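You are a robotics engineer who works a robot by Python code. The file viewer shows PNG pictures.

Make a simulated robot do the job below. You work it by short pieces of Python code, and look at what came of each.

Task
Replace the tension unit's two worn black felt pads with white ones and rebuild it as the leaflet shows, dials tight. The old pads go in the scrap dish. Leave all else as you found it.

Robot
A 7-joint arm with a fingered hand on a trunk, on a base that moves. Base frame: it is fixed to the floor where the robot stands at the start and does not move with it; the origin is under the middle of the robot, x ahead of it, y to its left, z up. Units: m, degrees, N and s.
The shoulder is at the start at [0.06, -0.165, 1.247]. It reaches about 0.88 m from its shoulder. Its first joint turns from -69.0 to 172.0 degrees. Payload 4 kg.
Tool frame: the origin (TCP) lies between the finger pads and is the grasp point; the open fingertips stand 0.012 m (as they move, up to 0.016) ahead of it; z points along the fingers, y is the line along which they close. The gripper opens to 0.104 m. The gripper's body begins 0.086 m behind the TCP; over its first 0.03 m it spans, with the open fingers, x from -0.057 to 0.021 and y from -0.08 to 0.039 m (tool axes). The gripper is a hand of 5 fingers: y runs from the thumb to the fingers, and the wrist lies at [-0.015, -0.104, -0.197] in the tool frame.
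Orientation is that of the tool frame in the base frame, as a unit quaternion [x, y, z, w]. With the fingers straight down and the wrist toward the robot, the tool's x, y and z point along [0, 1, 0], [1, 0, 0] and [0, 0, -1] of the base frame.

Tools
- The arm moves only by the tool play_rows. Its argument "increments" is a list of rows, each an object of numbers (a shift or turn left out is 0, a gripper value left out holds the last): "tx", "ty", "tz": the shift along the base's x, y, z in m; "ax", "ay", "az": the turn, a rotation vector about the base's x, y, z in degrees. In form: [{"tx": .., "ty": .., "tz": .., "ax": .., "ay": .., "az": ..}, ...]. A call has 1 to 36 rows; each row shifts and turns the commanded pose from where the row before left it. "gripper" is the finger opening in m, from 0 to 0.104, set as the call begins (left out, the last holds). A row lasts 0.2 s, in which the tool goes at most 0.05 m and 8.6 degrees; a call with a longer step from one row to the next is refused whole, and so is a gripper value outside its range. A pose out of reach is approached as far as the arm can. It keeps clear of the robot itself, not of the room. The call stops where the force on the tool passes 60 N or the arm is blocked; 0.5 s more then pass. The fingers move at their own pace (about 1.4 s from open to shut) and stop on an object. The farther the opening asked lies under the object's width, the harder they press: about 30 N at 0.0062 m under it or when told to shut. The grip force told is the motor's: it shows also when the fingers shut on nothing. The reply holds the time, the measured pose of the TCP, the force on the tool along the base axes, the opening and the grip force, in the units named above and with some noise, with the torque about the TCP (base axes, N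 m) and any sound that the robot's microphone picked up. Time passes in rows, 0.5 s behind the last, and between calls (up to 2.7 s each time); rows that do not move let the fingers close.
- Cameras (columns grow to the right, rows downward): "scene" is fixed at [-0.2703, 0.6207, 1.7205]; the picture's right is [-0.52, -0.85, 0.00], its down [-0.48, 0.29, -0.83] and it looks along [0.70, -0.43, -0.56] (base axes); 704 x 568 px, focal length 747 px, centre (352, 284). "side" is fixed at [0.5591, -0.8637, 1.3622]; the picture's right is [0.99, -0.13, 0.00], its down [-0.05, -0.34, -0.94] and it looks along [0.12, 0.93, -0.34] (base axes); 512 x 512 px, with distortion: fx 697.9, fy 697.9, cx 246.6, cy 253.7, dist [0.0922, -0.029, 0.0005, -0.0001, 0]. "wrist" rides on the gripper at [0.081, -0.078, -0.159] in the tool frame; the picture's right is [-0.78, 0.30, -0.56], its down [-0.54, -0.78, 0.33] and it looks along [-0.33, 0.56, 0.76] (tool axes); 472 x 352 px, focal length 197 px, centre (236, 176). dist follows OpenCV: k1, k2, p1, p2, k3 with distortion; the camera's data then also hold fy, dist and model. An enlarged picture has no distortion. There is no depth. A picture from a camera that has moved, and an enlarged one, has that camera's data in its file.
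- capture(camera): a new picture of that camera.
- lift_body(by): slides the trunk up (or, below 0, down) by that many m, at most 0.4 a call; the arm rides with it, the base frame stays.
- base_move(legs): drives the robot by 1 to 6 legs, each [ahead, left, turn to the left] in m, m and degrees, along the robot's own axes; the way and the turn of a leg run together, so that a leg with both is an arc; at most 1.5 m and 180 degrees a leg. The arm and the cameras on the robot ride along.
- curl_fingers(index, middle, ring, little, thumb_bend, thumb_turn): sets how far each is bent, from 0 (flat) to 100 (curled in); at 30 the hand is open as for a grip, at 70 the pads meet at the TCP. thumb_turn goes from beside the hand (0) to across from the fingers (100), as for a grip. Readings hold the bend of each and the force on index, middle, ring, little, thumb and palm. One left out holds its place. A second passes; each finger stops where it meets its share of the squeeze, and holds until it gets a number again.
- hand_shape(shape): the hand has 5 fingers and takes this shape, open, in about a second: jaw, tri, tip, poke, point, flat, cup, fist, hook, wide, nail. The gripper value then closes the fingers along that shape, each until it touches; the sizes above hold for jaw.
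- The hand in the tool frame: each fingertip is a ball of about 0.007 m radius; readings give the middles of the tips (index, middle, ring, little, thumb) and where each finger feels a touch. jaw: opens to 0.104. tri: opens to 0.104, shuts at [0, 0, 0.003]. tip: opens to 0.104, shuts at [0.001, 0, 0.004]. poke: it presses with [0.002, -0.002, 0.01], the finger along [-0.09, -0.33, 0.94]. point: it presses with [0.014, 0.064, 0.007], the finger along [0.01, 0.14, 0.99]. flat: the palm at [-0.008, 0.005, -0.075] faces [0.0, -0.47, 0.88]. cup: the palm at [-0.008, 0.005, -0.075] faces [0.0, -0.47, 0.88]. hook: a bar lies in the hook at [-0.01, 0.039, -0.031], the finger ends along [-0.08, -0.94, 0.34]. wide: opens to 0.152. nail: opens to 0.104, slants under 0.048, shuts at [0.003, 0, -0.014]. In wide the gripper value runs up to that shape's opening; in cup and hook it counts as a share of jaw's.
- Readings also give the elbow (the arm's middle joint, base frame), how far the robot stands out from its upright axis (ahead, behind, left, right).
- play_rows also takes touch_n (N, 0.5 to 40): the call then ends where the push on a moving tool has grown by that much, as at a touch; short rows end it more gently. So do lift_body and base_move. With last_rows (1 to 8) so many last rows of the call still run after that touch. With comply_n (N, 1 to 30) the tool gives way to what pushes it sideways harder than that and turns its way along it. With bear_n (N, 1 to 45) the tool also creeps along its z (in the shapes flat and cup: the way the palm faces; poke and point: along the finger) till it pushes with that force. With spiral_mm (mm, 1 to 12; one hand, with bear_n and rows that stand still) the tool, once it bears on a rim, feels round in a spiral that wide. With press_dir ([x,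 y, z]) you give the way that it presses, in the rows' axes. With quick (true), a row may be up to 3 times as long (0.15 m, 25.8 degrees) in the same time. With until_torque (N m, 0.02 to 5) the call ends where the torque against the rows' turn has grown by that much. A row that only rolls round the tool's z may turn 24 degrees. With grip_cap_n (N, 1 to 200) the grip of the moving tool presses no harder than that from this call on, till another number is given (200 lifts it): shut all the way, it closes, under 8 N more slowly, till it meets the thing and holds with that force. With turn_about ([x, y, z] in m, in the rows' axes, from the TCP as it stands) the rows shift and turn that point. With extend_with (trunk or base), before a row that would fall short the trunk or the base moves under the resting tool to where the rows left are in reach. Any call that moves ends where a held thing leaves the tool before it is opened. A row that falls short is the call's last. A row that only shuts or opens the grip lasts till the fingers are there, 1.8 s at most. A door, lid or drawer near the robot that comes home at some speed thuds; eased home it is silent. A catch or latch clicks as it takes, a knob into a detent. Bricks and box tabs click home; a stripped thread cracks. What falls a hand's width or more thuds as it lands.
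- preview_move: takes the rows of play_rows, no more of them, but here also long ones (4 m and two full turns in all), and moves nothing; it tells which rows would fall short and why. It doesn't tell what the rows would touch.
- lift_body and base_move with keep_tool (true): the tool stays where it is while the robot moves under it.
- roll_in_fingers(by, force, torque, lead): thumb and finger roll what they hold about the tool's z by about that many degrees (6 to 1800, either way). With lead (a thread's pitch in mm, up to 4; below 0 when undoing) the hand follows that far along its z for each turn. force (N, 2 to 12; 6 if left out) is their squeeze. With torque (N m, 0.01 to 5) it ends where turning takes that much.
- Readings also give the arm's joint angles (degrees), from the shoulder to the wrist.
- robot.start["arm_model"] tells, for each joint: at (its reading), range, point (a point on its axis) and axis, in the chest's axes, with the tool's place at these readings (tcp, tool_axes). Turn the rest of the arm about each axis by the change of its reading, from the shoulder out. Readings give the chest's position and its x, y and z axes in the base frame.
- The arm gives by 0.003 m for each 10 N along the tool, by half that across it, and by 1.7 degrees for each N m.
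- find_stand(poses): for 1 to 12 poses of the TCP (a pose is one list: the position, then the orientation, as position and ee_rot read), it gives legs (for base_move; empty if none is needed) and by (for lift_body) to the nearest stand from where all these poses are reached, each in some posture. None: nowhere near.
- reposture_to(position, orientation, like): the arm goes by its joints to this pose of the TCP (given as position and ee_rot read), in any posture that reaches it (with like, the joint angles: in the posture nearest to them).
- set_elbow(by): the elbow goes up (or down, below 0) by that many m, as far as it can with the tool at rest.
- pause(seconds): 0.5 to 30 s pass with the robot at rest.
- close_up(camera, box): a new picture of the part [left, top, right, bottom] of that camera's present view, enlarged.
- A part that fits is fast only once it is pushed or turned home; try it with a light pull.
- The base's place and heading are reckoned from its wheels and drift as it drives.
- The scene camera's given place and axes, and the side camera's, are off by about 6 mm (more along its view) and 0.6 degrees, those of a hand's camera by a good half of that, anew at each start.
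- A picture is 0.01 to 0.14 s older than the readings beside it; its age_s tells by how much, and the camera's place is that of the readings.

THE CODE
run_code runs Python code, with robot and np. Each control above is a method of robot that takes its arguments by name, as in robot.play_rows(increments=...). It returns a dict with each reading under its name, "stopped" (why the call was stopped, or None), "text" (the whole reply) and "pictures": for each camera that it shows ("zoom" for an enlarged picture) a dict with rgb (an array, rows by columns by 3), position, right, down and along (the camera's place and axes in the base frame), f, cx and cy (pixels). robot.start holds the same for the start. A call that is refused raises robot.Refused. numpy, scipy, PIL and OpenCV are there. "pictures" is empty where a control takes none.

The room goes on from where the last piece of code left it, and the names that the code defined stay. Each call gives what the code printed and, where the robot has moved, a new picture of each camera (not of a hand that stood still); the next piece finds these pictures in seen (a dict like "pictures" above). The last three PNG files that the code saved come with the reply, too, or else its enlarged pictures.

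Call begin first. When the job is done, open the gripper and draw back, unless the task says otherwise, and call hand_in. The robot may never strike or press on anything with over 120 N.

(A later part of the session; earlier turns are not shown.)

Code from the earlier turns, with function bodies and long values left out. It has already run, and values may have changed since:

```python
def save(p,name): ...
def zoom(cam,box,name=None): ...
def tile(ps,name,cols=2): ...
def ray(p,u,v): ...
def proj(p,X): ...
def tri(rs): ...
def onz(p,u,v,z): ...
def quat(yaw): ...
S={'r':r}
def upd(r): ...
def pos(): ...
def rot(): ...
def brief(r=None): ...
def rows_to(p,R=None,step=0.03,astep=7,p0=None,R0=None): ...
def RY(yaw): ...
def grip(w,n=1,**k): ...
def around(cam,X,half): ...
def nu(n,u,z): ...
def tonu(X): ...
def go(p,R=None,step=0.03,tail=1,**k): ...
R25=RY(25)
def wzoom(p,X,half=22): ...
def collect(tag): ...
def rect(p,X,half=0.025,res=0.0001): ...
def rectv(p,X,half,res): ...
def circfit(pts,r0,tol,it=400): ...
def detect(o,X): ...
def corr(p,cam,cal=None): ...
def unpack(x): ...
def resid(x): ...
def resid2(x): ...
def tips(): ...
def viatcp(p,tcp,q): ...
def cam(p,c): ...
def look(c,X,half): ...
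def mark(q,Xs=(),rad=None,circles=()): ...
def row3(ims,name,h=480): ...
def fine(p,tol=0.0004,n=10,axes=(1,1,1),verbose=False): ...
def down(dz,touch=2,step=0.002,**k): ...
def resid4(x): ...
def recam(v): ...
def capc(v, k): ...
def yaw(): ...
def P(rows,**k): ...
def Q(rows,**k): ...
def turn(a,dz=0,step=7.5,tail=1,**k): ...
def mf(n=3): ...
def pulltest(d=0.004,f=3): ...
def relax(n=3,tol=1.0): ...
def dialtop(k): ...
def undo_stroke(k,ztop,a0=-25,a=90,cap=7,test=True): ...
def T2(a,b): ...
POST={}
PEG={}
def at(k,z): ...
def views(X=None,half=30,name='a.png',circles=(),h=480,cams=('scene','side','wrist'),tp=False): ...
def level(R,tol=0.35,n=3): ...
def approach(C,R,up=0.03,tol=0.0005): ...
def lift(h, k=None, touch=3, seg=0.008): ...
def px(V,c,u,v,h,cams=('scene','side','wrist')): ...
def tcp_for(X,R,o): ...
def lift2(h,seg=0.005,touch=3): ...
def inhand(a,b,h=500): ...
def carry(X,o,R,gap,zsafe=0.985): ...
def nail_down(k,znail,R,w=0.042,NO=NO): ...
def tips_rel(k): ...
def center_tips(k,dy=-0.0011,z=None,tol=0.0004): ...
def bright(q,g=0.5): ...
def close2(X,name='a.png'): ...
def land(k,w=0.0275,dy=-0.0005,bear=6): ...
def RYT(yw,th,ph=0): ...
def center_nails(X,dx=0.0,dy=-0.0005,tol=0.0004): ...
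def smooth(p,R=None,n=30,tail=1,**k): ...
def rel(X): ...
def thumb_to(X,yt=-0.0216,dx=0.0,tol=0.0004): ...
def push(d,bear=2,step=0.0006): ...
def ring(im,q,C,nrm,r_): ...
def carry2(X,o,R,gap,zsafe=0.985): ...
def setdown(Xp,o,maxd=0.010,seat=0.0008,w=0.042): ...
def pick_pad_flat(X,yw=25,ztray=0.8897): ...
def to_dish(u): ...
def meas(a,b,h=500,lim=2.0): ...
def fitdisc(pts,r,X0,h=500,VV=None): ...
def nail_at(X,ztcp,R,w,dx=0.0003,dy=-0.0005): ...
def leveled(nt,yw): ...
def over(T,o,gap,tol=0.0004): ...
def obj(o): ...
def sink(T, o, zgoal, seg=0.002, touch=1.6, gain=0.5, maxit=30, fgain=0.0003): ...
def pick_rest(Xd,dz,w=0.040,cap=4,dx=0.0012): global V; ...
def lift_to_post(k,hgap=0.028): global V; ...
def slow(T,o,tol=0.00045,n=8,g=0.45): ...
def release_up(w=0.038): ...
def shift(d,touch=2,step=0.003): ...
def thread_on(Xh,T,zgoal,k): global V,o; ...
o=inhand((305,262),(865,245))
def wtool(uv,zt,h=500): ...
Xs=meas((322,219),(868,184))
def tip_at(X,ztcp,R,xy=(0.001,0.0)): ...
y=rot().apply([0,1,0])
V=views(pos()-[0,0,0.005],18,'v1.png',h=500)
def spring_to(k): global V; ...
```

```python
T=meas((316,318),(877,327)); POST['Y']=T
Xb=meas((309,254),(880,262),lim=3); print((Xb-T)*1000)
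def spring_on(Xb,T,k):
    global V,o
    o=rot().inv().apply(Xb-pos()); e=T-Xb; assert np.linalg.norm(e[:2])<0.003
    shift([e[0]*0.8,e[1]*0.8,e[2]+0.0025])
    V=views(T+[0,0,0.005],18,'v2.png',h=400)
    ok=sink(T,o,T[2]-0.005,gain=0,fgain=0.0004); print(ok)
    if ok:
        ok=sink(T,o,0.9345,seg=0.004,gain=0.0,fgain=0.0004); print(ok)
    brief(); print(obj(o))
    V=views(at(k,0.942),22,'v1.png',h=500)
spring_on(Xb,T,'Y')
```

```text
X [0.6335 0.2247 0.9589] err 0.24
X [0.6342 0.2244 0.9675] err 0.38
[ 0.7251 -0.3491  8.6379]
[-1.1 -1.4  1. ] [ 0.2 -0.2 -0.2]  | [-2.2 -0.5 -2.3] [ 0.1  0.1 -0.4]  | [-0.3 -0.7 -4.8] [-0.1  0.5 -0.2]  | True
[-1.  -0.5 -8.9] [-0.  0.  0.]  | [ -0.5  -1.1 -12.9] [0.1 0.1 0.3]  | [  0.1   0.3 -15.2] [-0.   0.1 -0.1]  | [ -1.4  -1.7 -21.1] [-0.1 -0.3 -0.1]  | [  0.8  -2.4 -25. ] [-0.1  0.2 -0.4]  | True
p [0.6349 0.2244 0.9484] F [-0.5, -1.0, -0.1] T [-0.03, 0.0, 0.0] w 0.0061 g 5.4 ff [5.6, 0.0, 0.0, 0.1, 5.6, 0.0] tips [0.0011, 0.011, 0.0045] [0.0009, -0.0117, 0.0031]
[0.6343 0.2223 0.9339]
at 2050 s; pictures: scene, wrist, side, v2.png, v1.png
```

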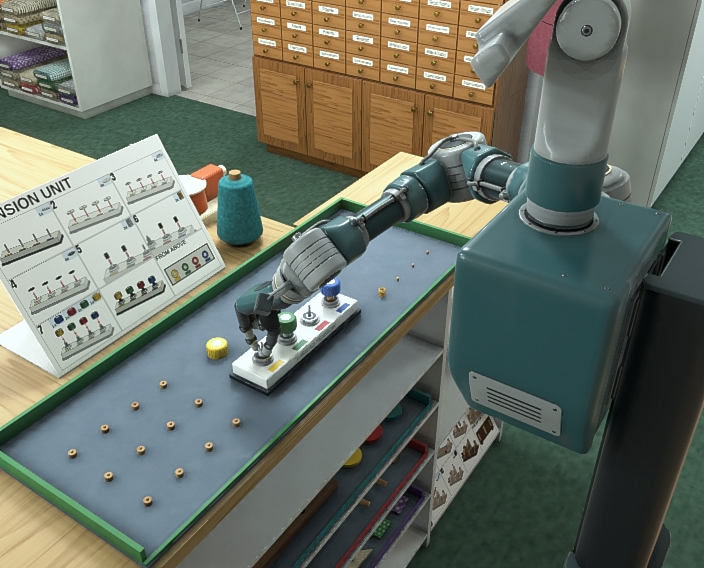

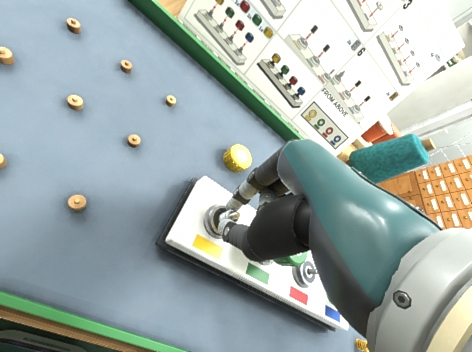

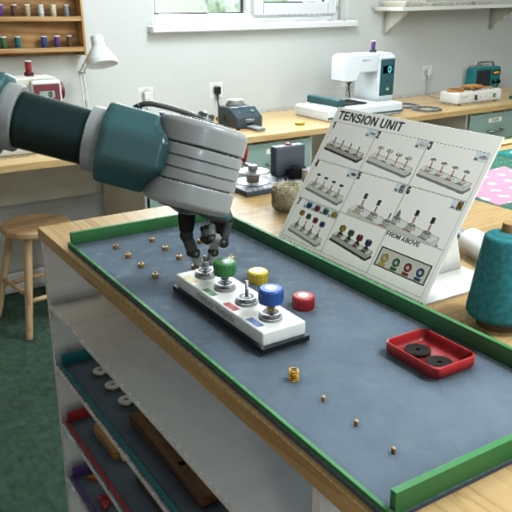

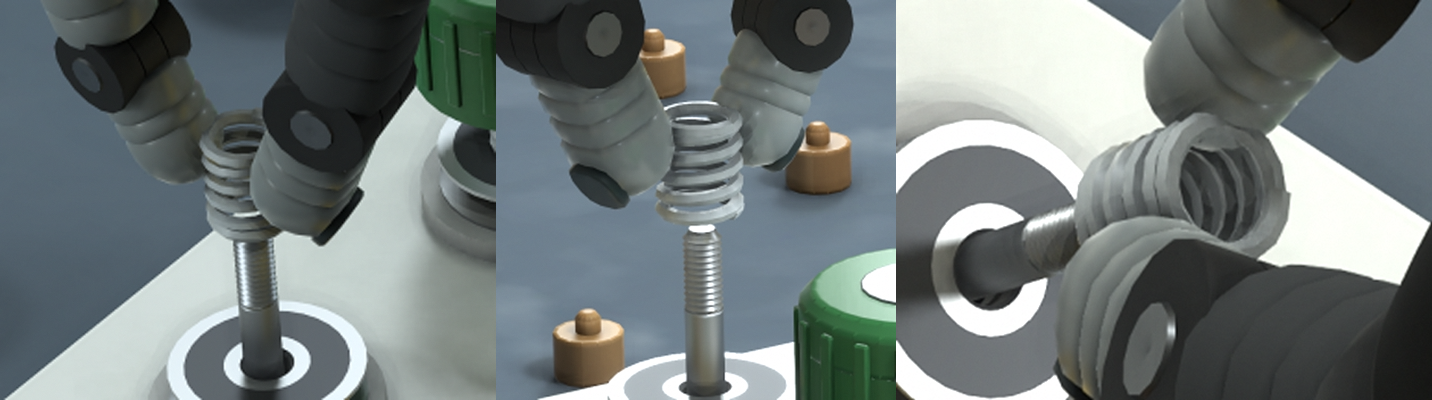

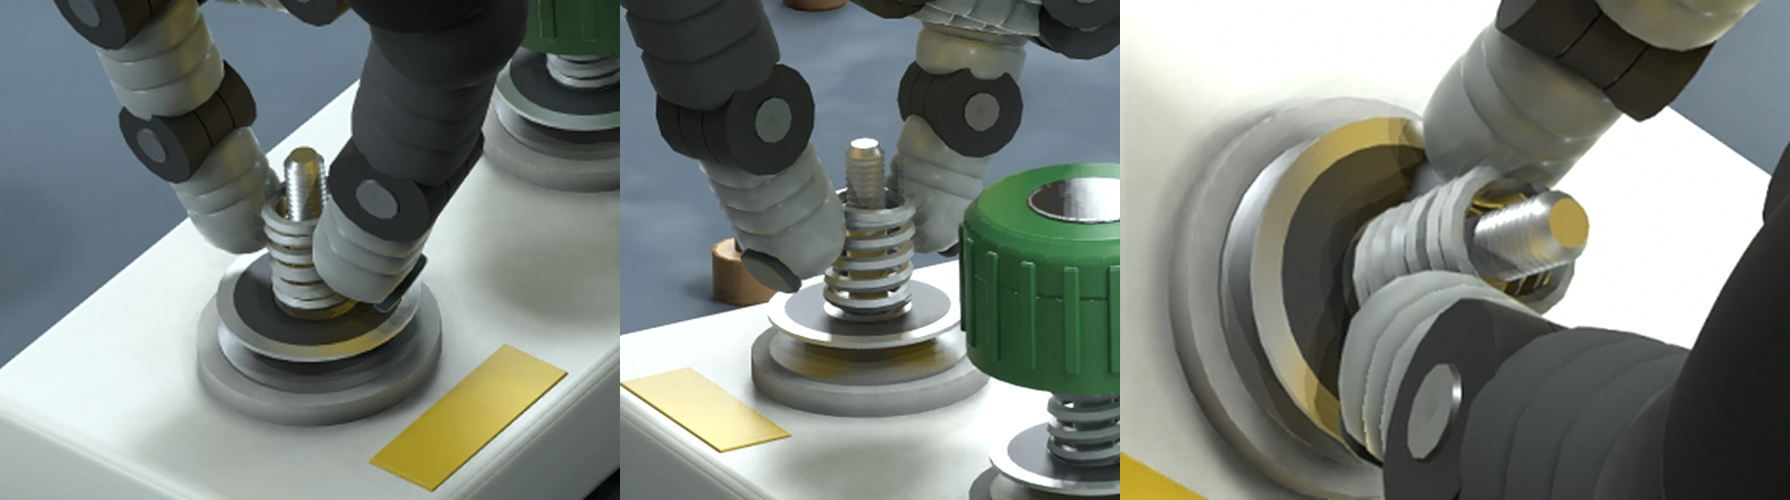

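```python
r=down(0.0008,1.6,0.0004); grip(0.028,3); brief()
r=P([{'tz':0.003}]*10,touch_n=2.5); assert not r['stopped']
smooth(np.r_[pos()[:2],1.01],n=6,tail=0); grip(0.03)
smooth(np.r_[PEG[0][:2],1.01],R25,n=28,tail=0); smooth(np.r_[PEG[0][:2],0.955],R25,n=10); print(S['r']['elbow'])
Vy=views(at('Y',0.942),22,'v2.png',h=450,cams=('scene','side'))
V=views(PEG[0],20,'v1.png',h=500)
```

```text
p [0.635  0.2244 0.9484] F [0.0, -1.0, -0.4] T [-0.01, 0.03, -0.01] w 0.0273 g 0.1 ff [0.0, 0.0, 0.1, 0.0, 0.1, 0.0] tips [0.0005, 0.0211, 0.0035] [-0.0006, -0.0222, 0.0025]
[0.4415, -0.3635, 1.2679]
at 2066 s; pictures: scene, wrist, side, v2.png, v1.png
```

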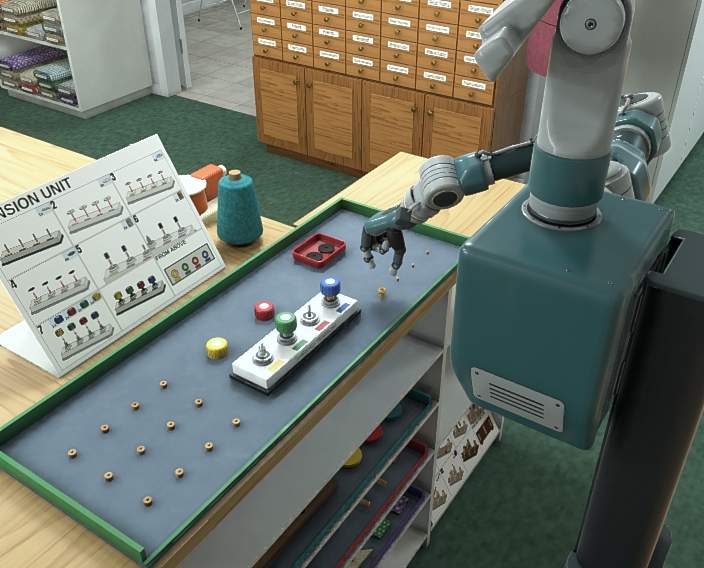

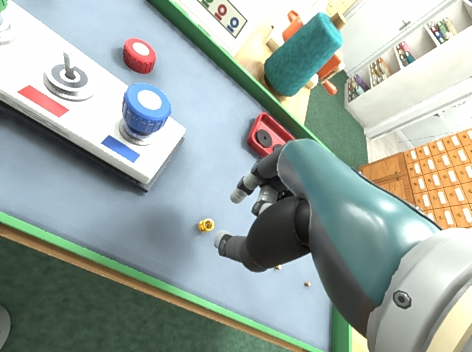

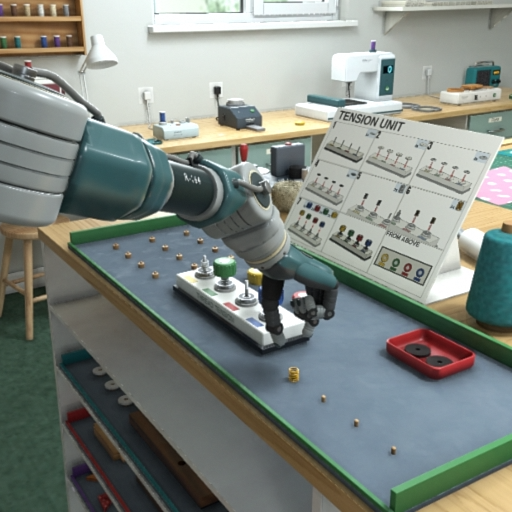

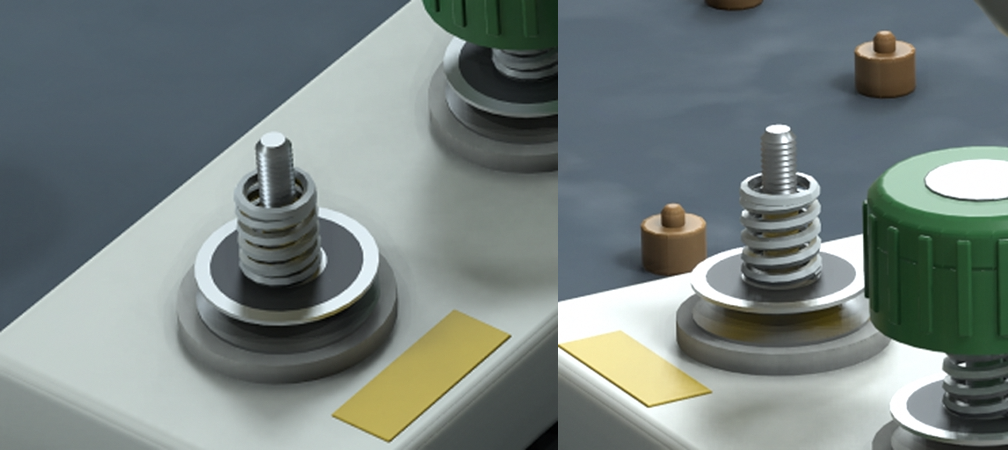

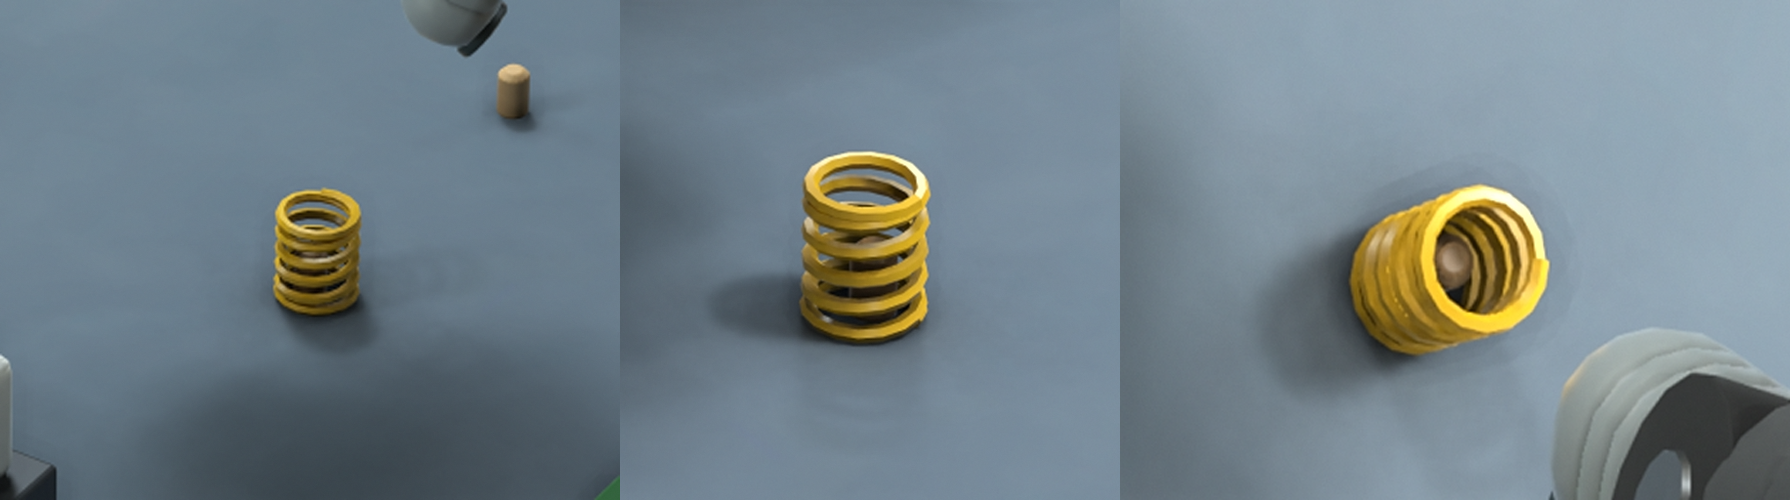

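```python
Xs=meas((318,211),(866,183))
ok=tip_at(Xs,0.9028,R25)
V=views(Xs-[0,0,0.005],20,'v1.png',h=500); print(rel(Xs))
```

```text
X [ 0.7212 -0.0786  0.9048] err 0.31
pos err [-0.1  1.7  1.5] None
[array([ 0.9, 23. ,  4.2]), array([  1.6, -22. ,   3.3])]
at 2074 s; pictures: scene, wrist, side, v1.png
```

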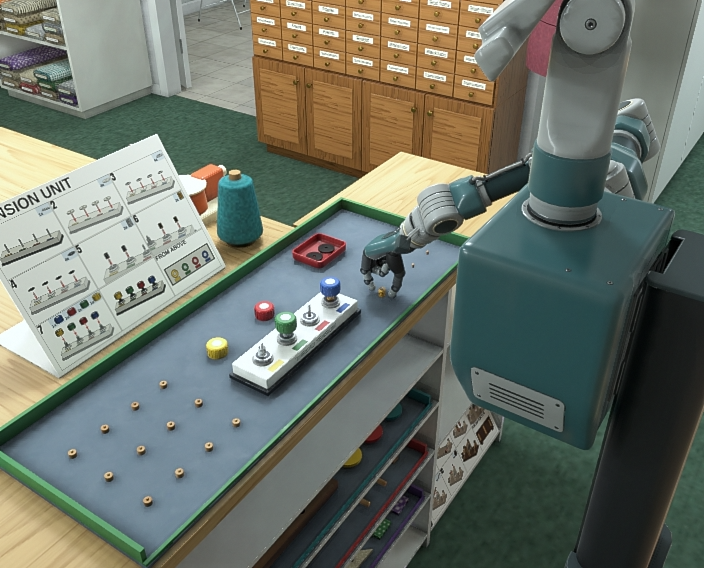

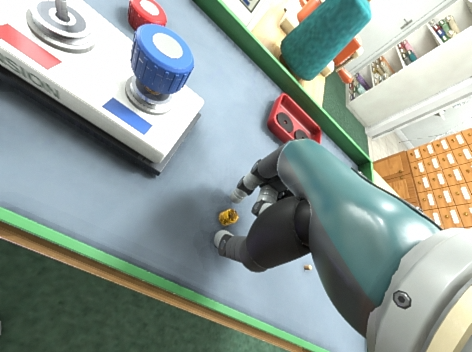

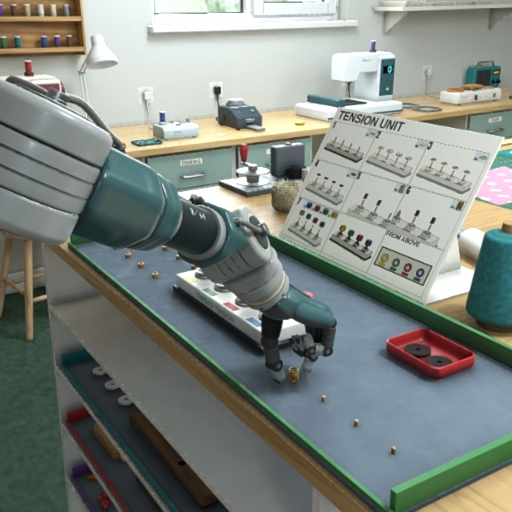

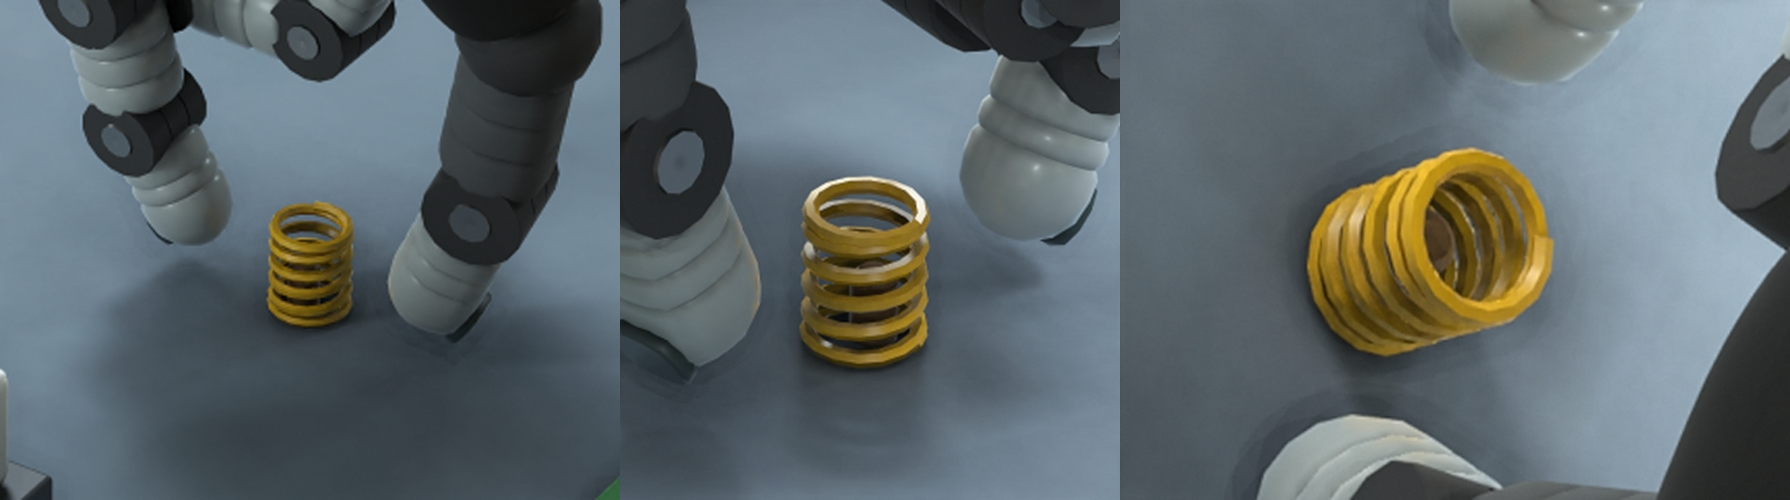

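```python
q=wtool((1482,234),-0.0015)
d=rot().apply([q[0]+0.0008,q[1]+0.0003,0]); print(d*1000)
P([{'tx':d[0]*0.4,'ty':d[1]*0.4,'tz':-0.0002}]*2+[{}])
r=P([{}]*10,gripper=0.0,grip_cap_n=5); brief(); print(S['r'].get('touch'))
V=views(Xs-[0,0,0.005],20,'v0.png',h=400)
P([{'tz':0.0015}]*8+[{'tz':0.004}]*3+[{}]); brief()
V=views(pos()-[0,0,0.005],18,'v1.png',h=500)
```

```text
wrist tool [ 0.7  -1.42 -1.5 ]
[-1.6521  0.8851 -0.0037]
p [ 0.7202 -0.076   0.9048] F [1.3, 1.3, 1.5] T [-0.02, -0.02, -0.01] w 0.0055 g 4.6 ff [6.5, 0.1, 0.0, 0.0, 3.5, 0.0] tips [0.0005, 0.0094, 0.0039] [0.0, -0.0118, 0.0029]
[[-0.0014, 0.0063, 0.005], None, None, None, [-0.0023, -0.0063, 0.0031]]
p [ 0.7189 -0.0785  0.9279] F [-0.3, -0.6, -0.3] T [0.0, 0.02, -0.01] w 0.0059 g 3.1 ff [2.2, 0.0, 0.0, 0.0, 2.1, 0.1] tips [0.0004, 0.0092, 0.0041] [0.0008, -0.0127, 0.0036]
at 2081 s; pictures: scene, wrist, side, v0.png, v1.png
```

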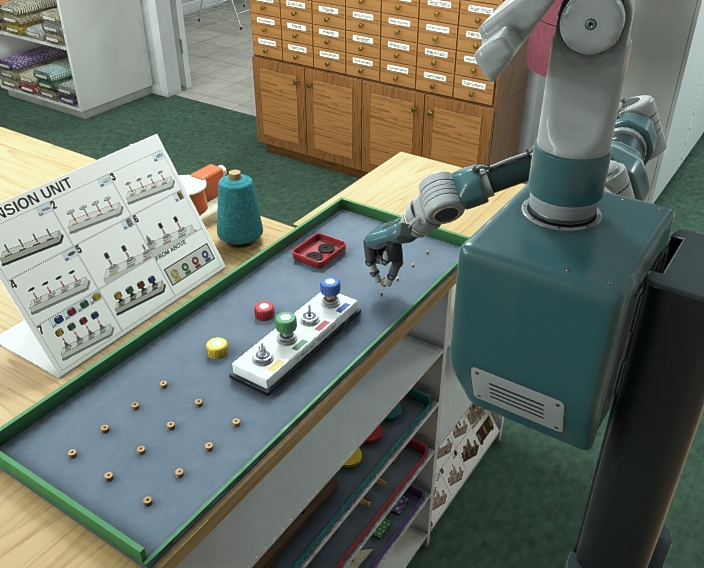

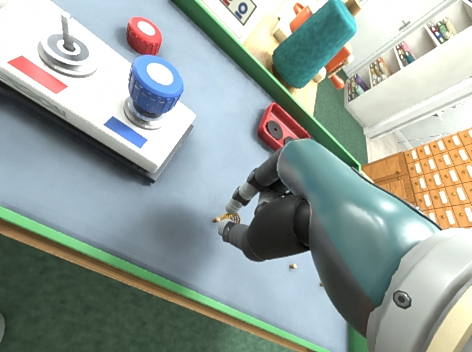

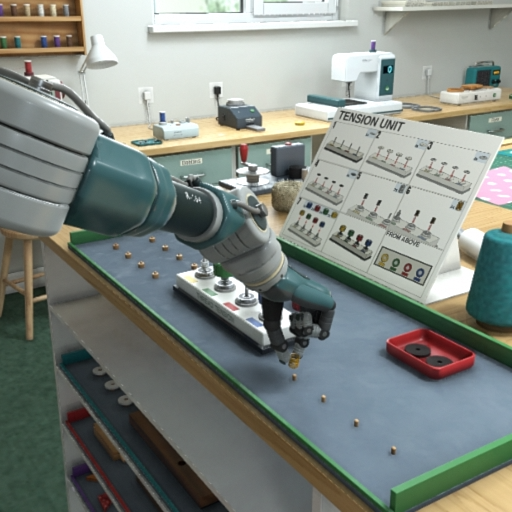

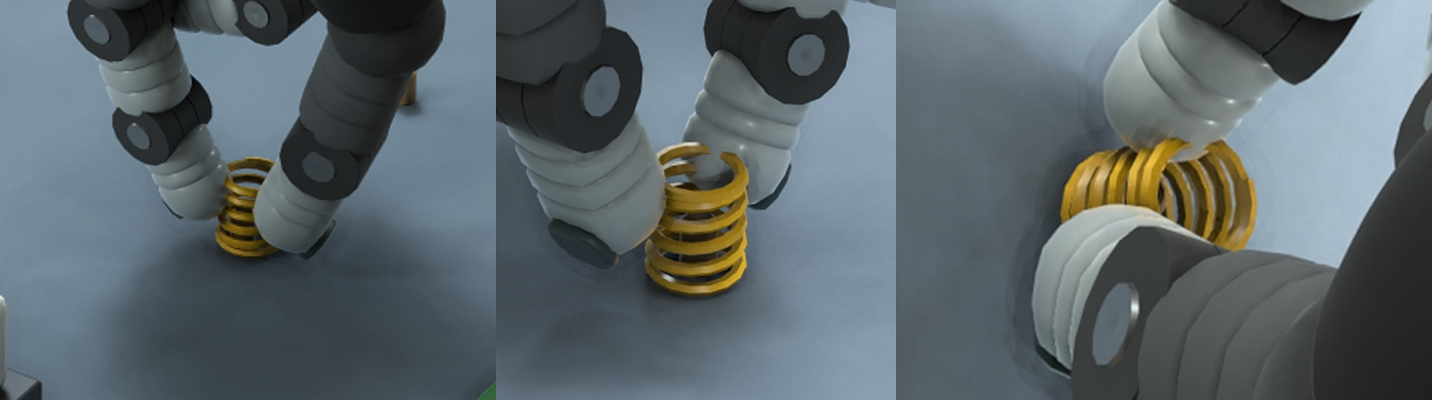

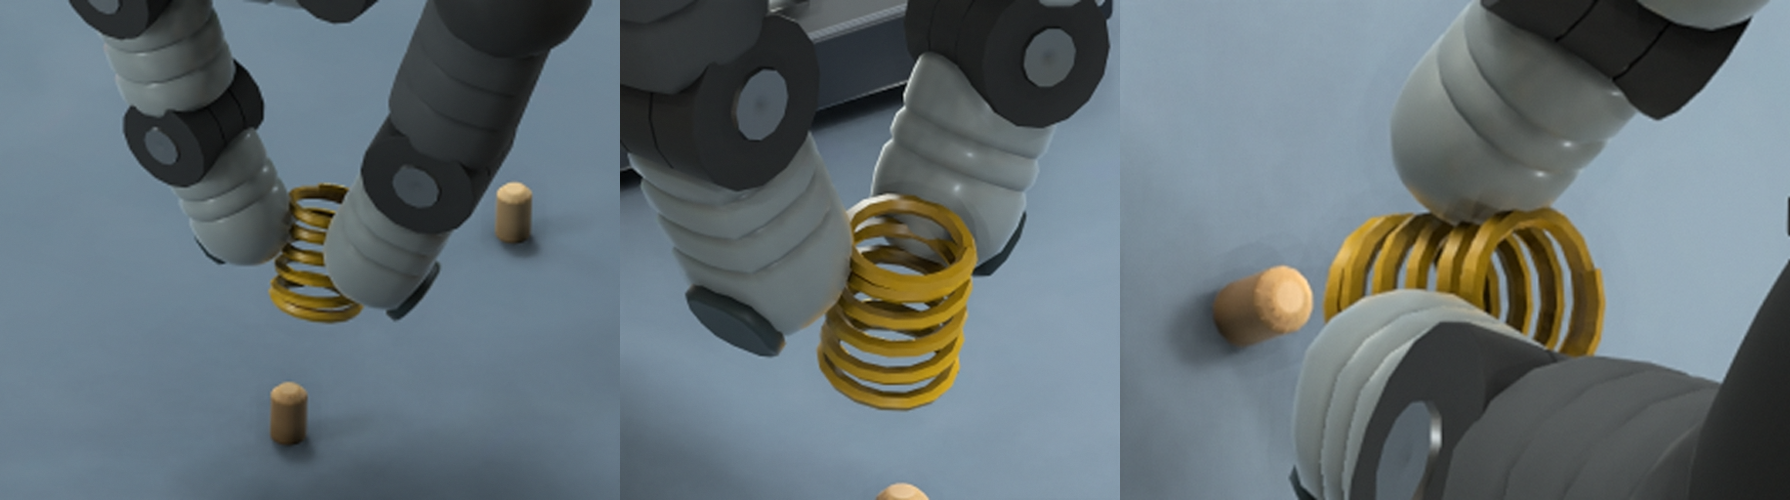

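```python
Xb=meas((317,297),(888,368),lim=4); Xt=meas((327,203),(912,240),lim=6); Pg=meas((289,388),(902,495),lim=4); print((Xb-PEG[0])*1000,(Xt-Xb)*1000)
o=rot().inv().apply(Xb-pos()); print(o*1000)
e=PEG[0]-Xb-0.25*np.r_[(Xt-Xb)[:2],0]
P([{'tx':e[0]/2,'ty':e[1]/2,'tz':-0.002}]*2+[{'tz':-0.003}]*2); brief()
V=views(PEG[0]+[0,0,0.006],18,'v0.png',h=500)
r=down(obj(o)[2]-0.8895,1.6,0.0015); brief(); print(obj(o))
V=views(PEG[0],18,'v1.png',h=500)
```

```text
X [ 0.7202 -0.0811  0.9124] err 0.18
X [ 0.7216 -0.0834  0.9268] err 0.18
X [ 0.7225 -0.0781  0.897 ] err 0.04
[-2.2377 -3.1467 15.2706] [ 1.3694 -2.2447 14.3774]
[-2.9644  0.0337 15.4603]
p [ 0.7234 -0.0741  0.9167] F [-0.3, 0.0, 0.5] T [-0.02, 0.01, 0.02] w 0.0059 g 3.4 ff [2.0, 0.0, 0.1, 0.0, 2.2, 0.1] tips [0.0004, 0.0092, 0.0041] [-0.0004, -0.0126, 0.0033]
p [ 0.7229 -0.0729  0.9059] F [-0.8, 0.4, 0.8] T [0.02, -0.01, -0.02] w 0.0054 g 3.2 ff [2.5, 0.0, 0.0, 0.0, 2.2, 0.1] tips [0.0004, 0.0092, 0.0041] [0.0013, -0.0121, 0.0029]
[ 0.7242 -0.0756  0.8904]
at 2084 s; pictures: scene, wrist, side, v0.png, v1.png
```

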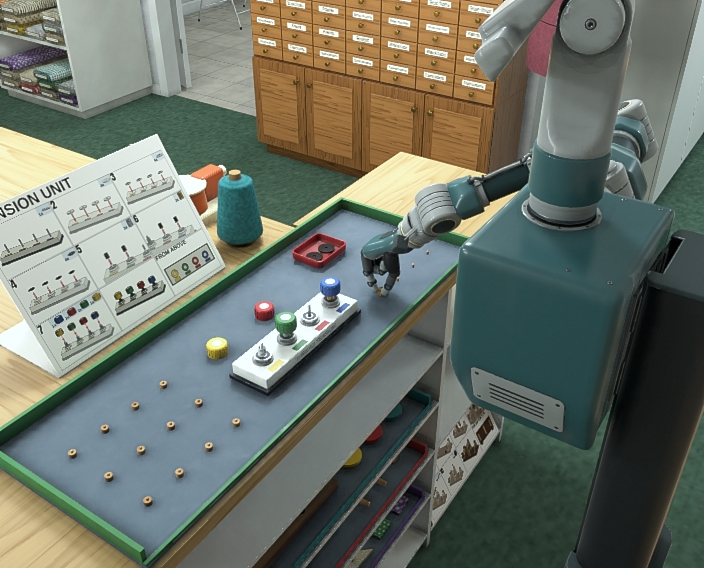

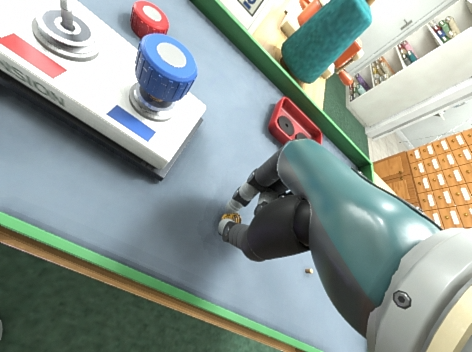

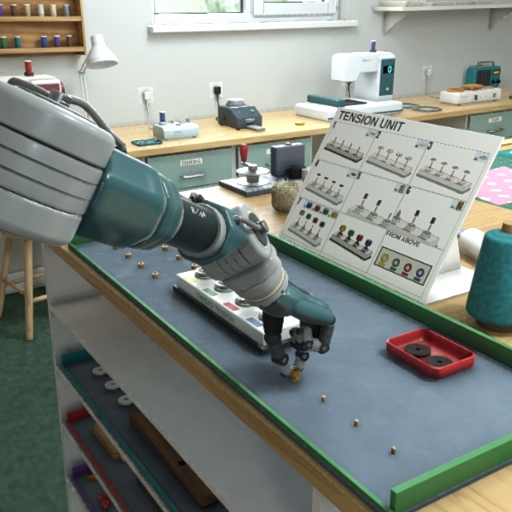

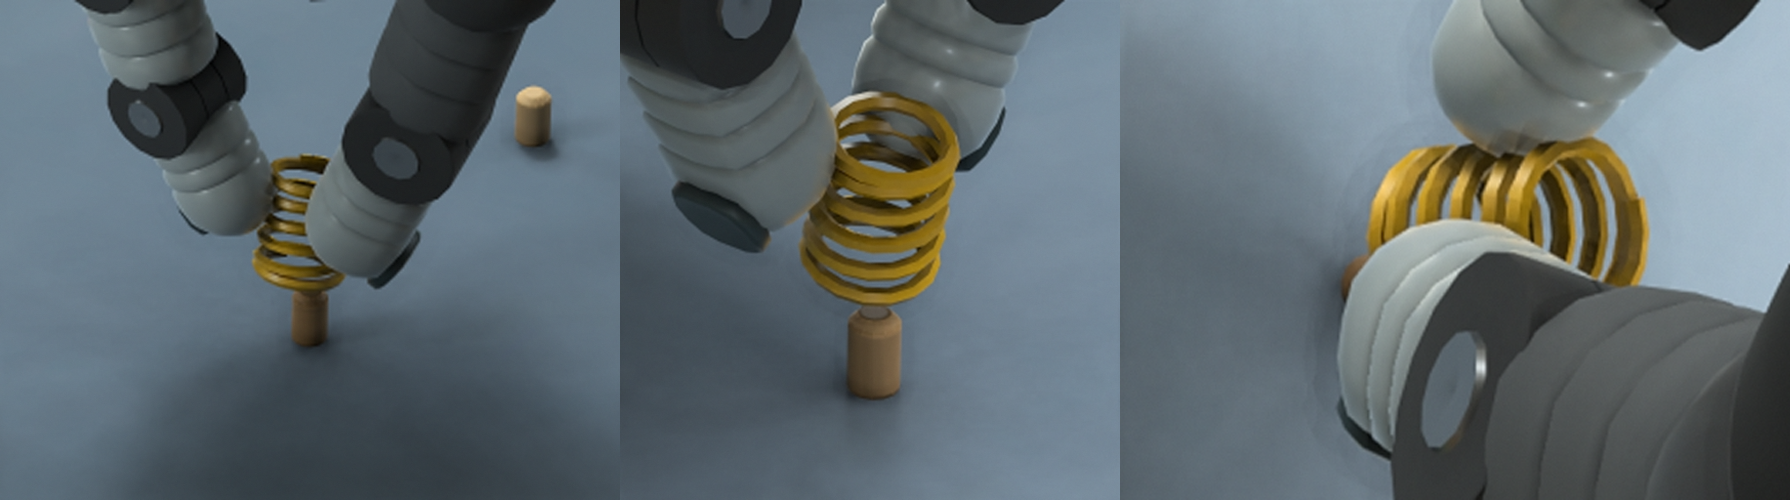

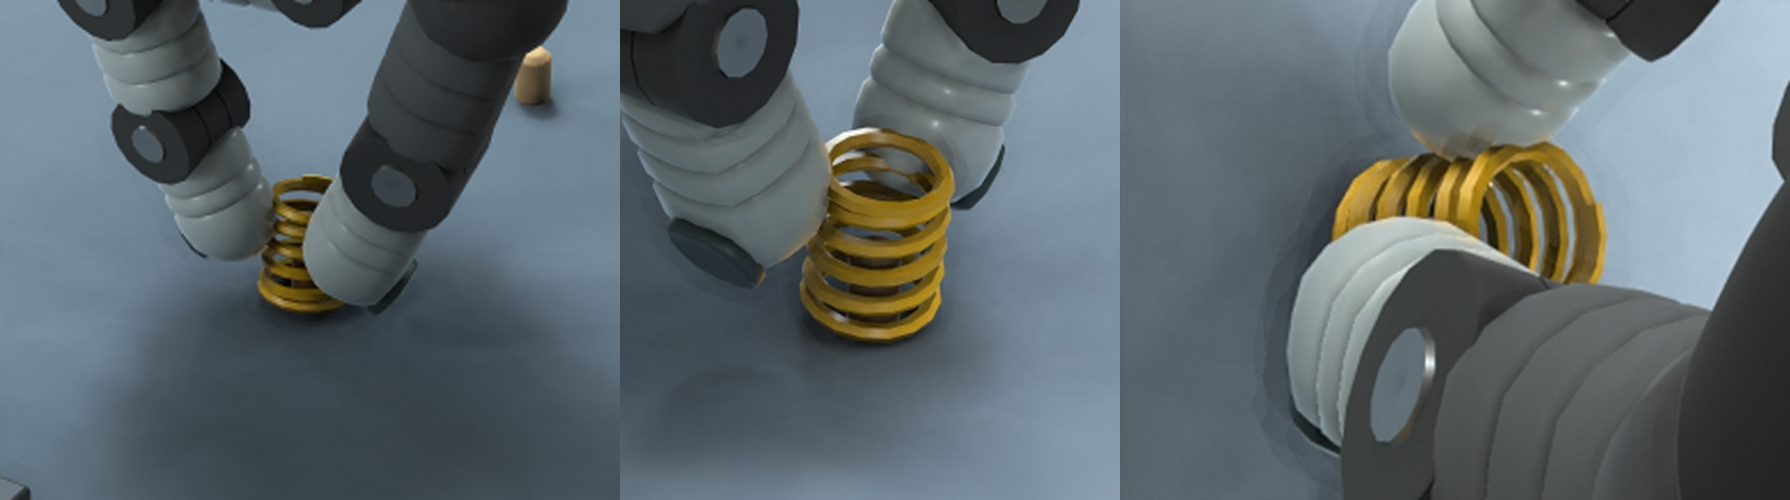

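```python
grip(0.020,3)
d=rot().apply([-0.0028,0,0]); P([{'tx':d[0]/2,'ty':d[1]/2,'tz':-0.0012}]*2+[{}]); brief()
V=views(Xs-[0,0,0.005],18,'v1.png',h=500)
```

```text
p [ 0.7227 -0.0772  0.9017] F [0.1, -0.1, 0.0] T [-0.01, 0.02, -0.03] w 0.0211 g 0.1 ff [0.1, 0.0, 0.1, 0.0, 0.0, 0.0] tips [0.0006, 0.0162, 0.0034] [-0.0002, -0.0183, 0.0033]
at 2087 s; pictures: scene, wrist, side, v1.png
```

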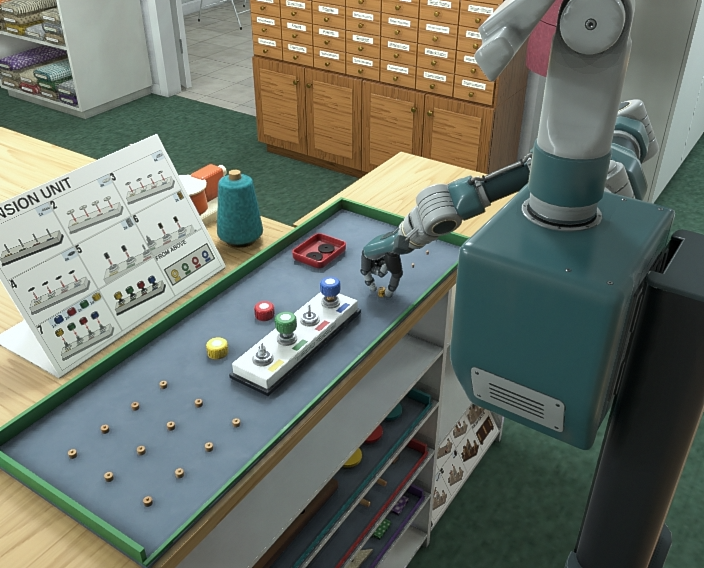

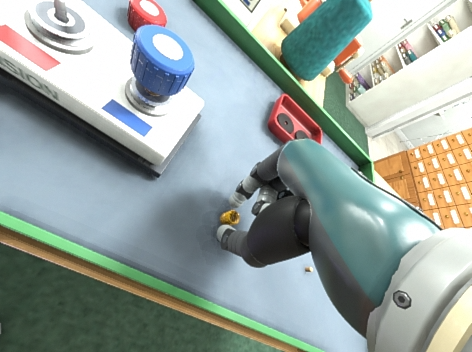

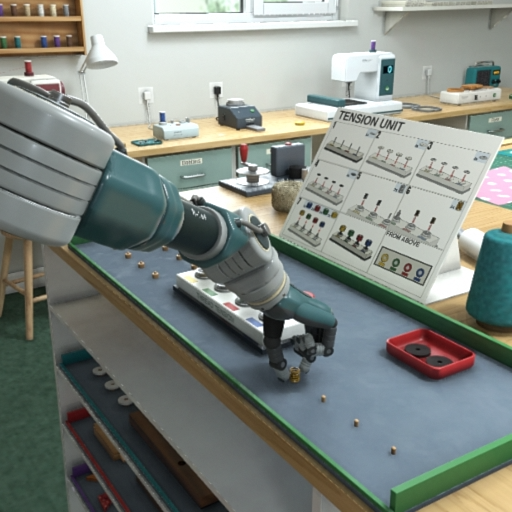

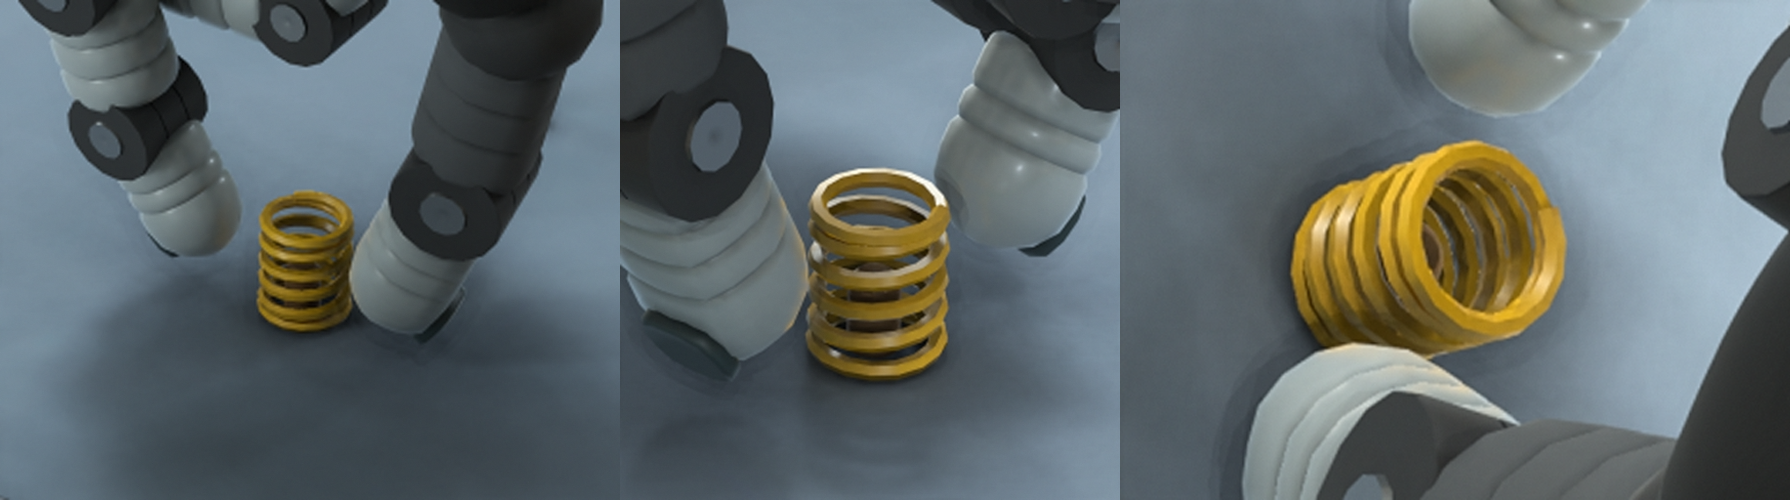

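```python
Xs=meas((306,214),(880,202)); I=meas((191,206),(1007,178),lim=4); Th=meas((402,282),(734,286),lim=4)
for X in (I,Th,(I+Th)/2): print((rot().inv().apply(X-Xs)*1000).round(2))
print(rel(Xs)); q=wtool((1484,238),-0.003)
```

```text
X [ 0.7227 -0.0787  0.905 ] err 0.05
X [ 0.7373 -0.0693  0.9013] err 0.48
X [ 0.7074 -0.0843  0.9003] err 0.67
[ 2.37 17.25  3.63]
[  1.3  -16.24   4.71]
[1.84 0.51 4.17]
[array([ 1.9, 16.8,  6.7]), array([  1.1, -17.7,   6.6])]
wrist tool [-0.41 -2.65 -3.  ]
at 2087 s; pictures: none, as the robot has not moved
```

```python
d=rot().apply([-0.0016,0,0]); P([{'tx':d[0]/2,'ty':d[1]/2}]*2+[{}]); print(rel(Xs))
V=views(Xs-[0,0,0.005],18,'v2.png',h=400)
r=P([{}]*8,gripper=0.0,grip_cap_n=5); brief(); print(S['r'].get('touch'))
P([{'tz':0.001}]*4+[{}]*3); brief(); print(S['r'].get('touch'))
V=views(pos()-[0,0,0.005],18,'v1.png',h=500)
```

```text
[array([ 1.1, 17.3,  6.3]), array([  0.3, -17.2,   6.2])]
p [ 0.7235 -0.0775  0.9023] F [-0.8, 0.8, 1.1] T [-0.02, 0.04, 0.02] w 0.0109 g 3.2 ff [2.5, 0.0, 0.0, 0.0, 2.9, 0.0] tips [0.0011, 0.0126, 0.0041] [0.0003, -0.0119, 0.0027]
[[-0.0015, 0.0088, 0.0039], None, None, None, [-0.0015, -0.0056, 0.0029]]
p [ 0.7243 -0.0792  0.9076] F [0.4, -0.3, -0.6] T [0.0, 0.02, 0.0] w 0.0109 g 3.0 ff [2.2, 0.0, 0.0, 0.0, 2.5, 0.1] tips [0.0011, 0.0126, 0.0041] [0.0003, -0.0119, 0.0027]
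[[-0.0024, 0.0084, 0.0042], None, None, None, [-0.0019, -0.006, 0.0034]]
at 2091 s; pictures: scene, wrist, side, v2.png, v1.png
```

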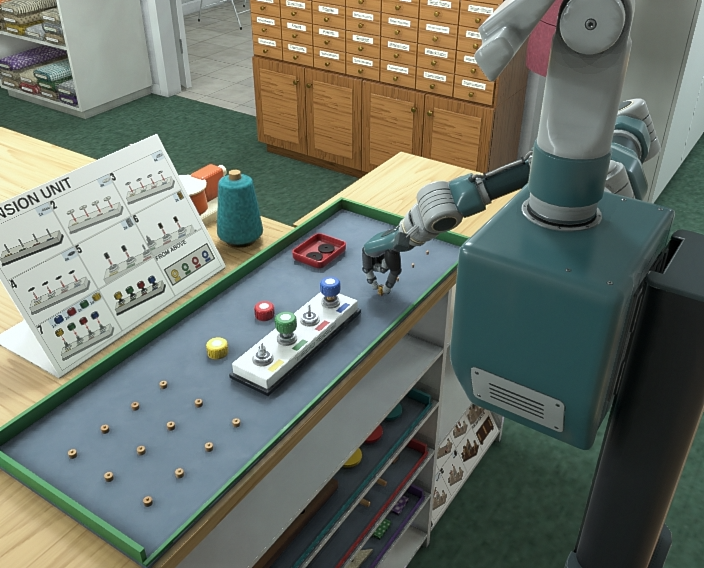

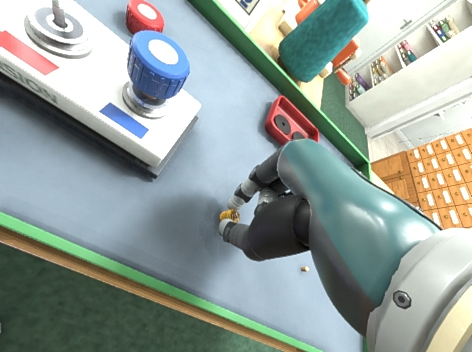

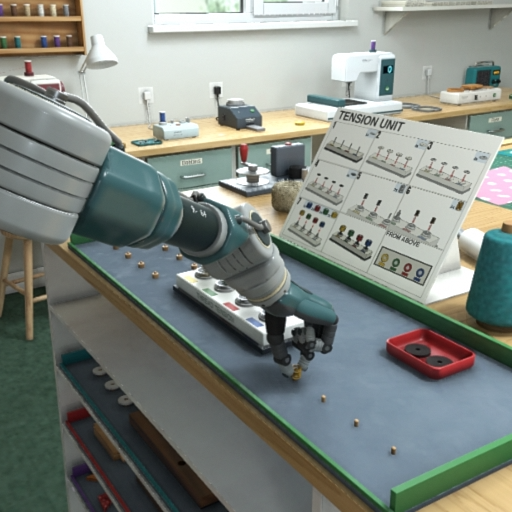

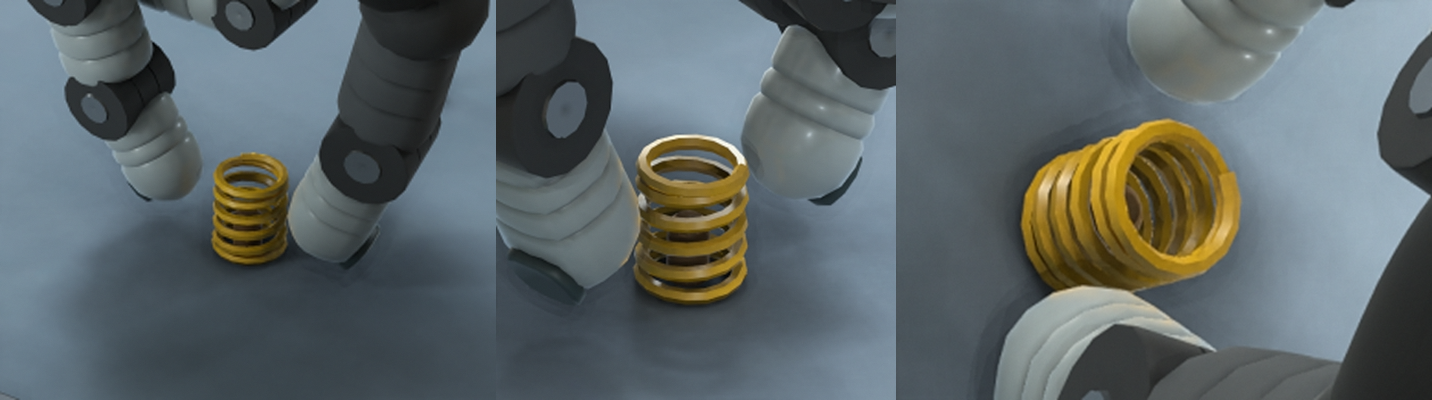

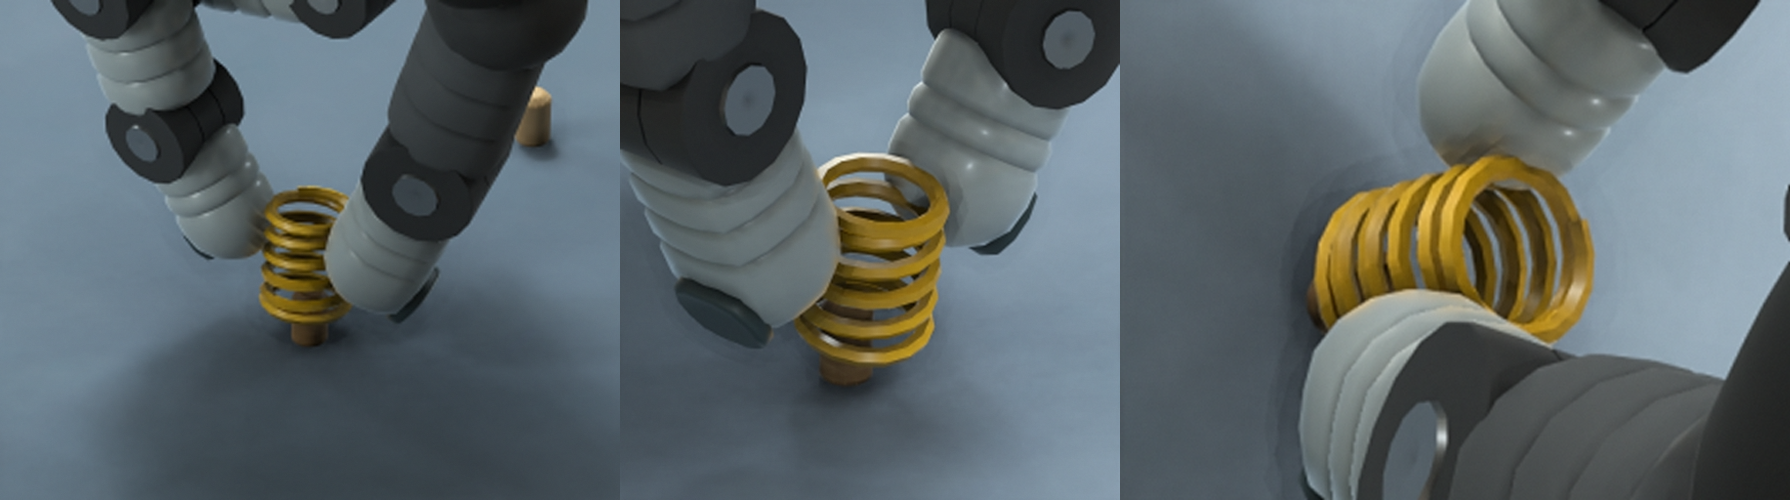

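```python
Xc=pos()-[0,0,0.005]
P([{}]*15); brief(); print(S['r'].get('touch'))
V=views(Xc,18,'v1.png',h=500)
```

```text
p [ 0.7243 -0.0792  0.9075] F [0.5, -0.7, -0.8] T [0.0, 0.01, -0.02] w 0.011 g 2.9 ff [2.5, 0.0, 0.0, 0.1, 2.4, 0.1] tips [0.0011, 0.0126, 0.0041] [0.0003, -0.0119, 0.0027]
[[-0.0021, 0.0086, 0.0042], None, None, None, [-0.0022, -0.0052, 0.0032]]
at 2094 s; pictures: scene, wrist, side, v1.png
```

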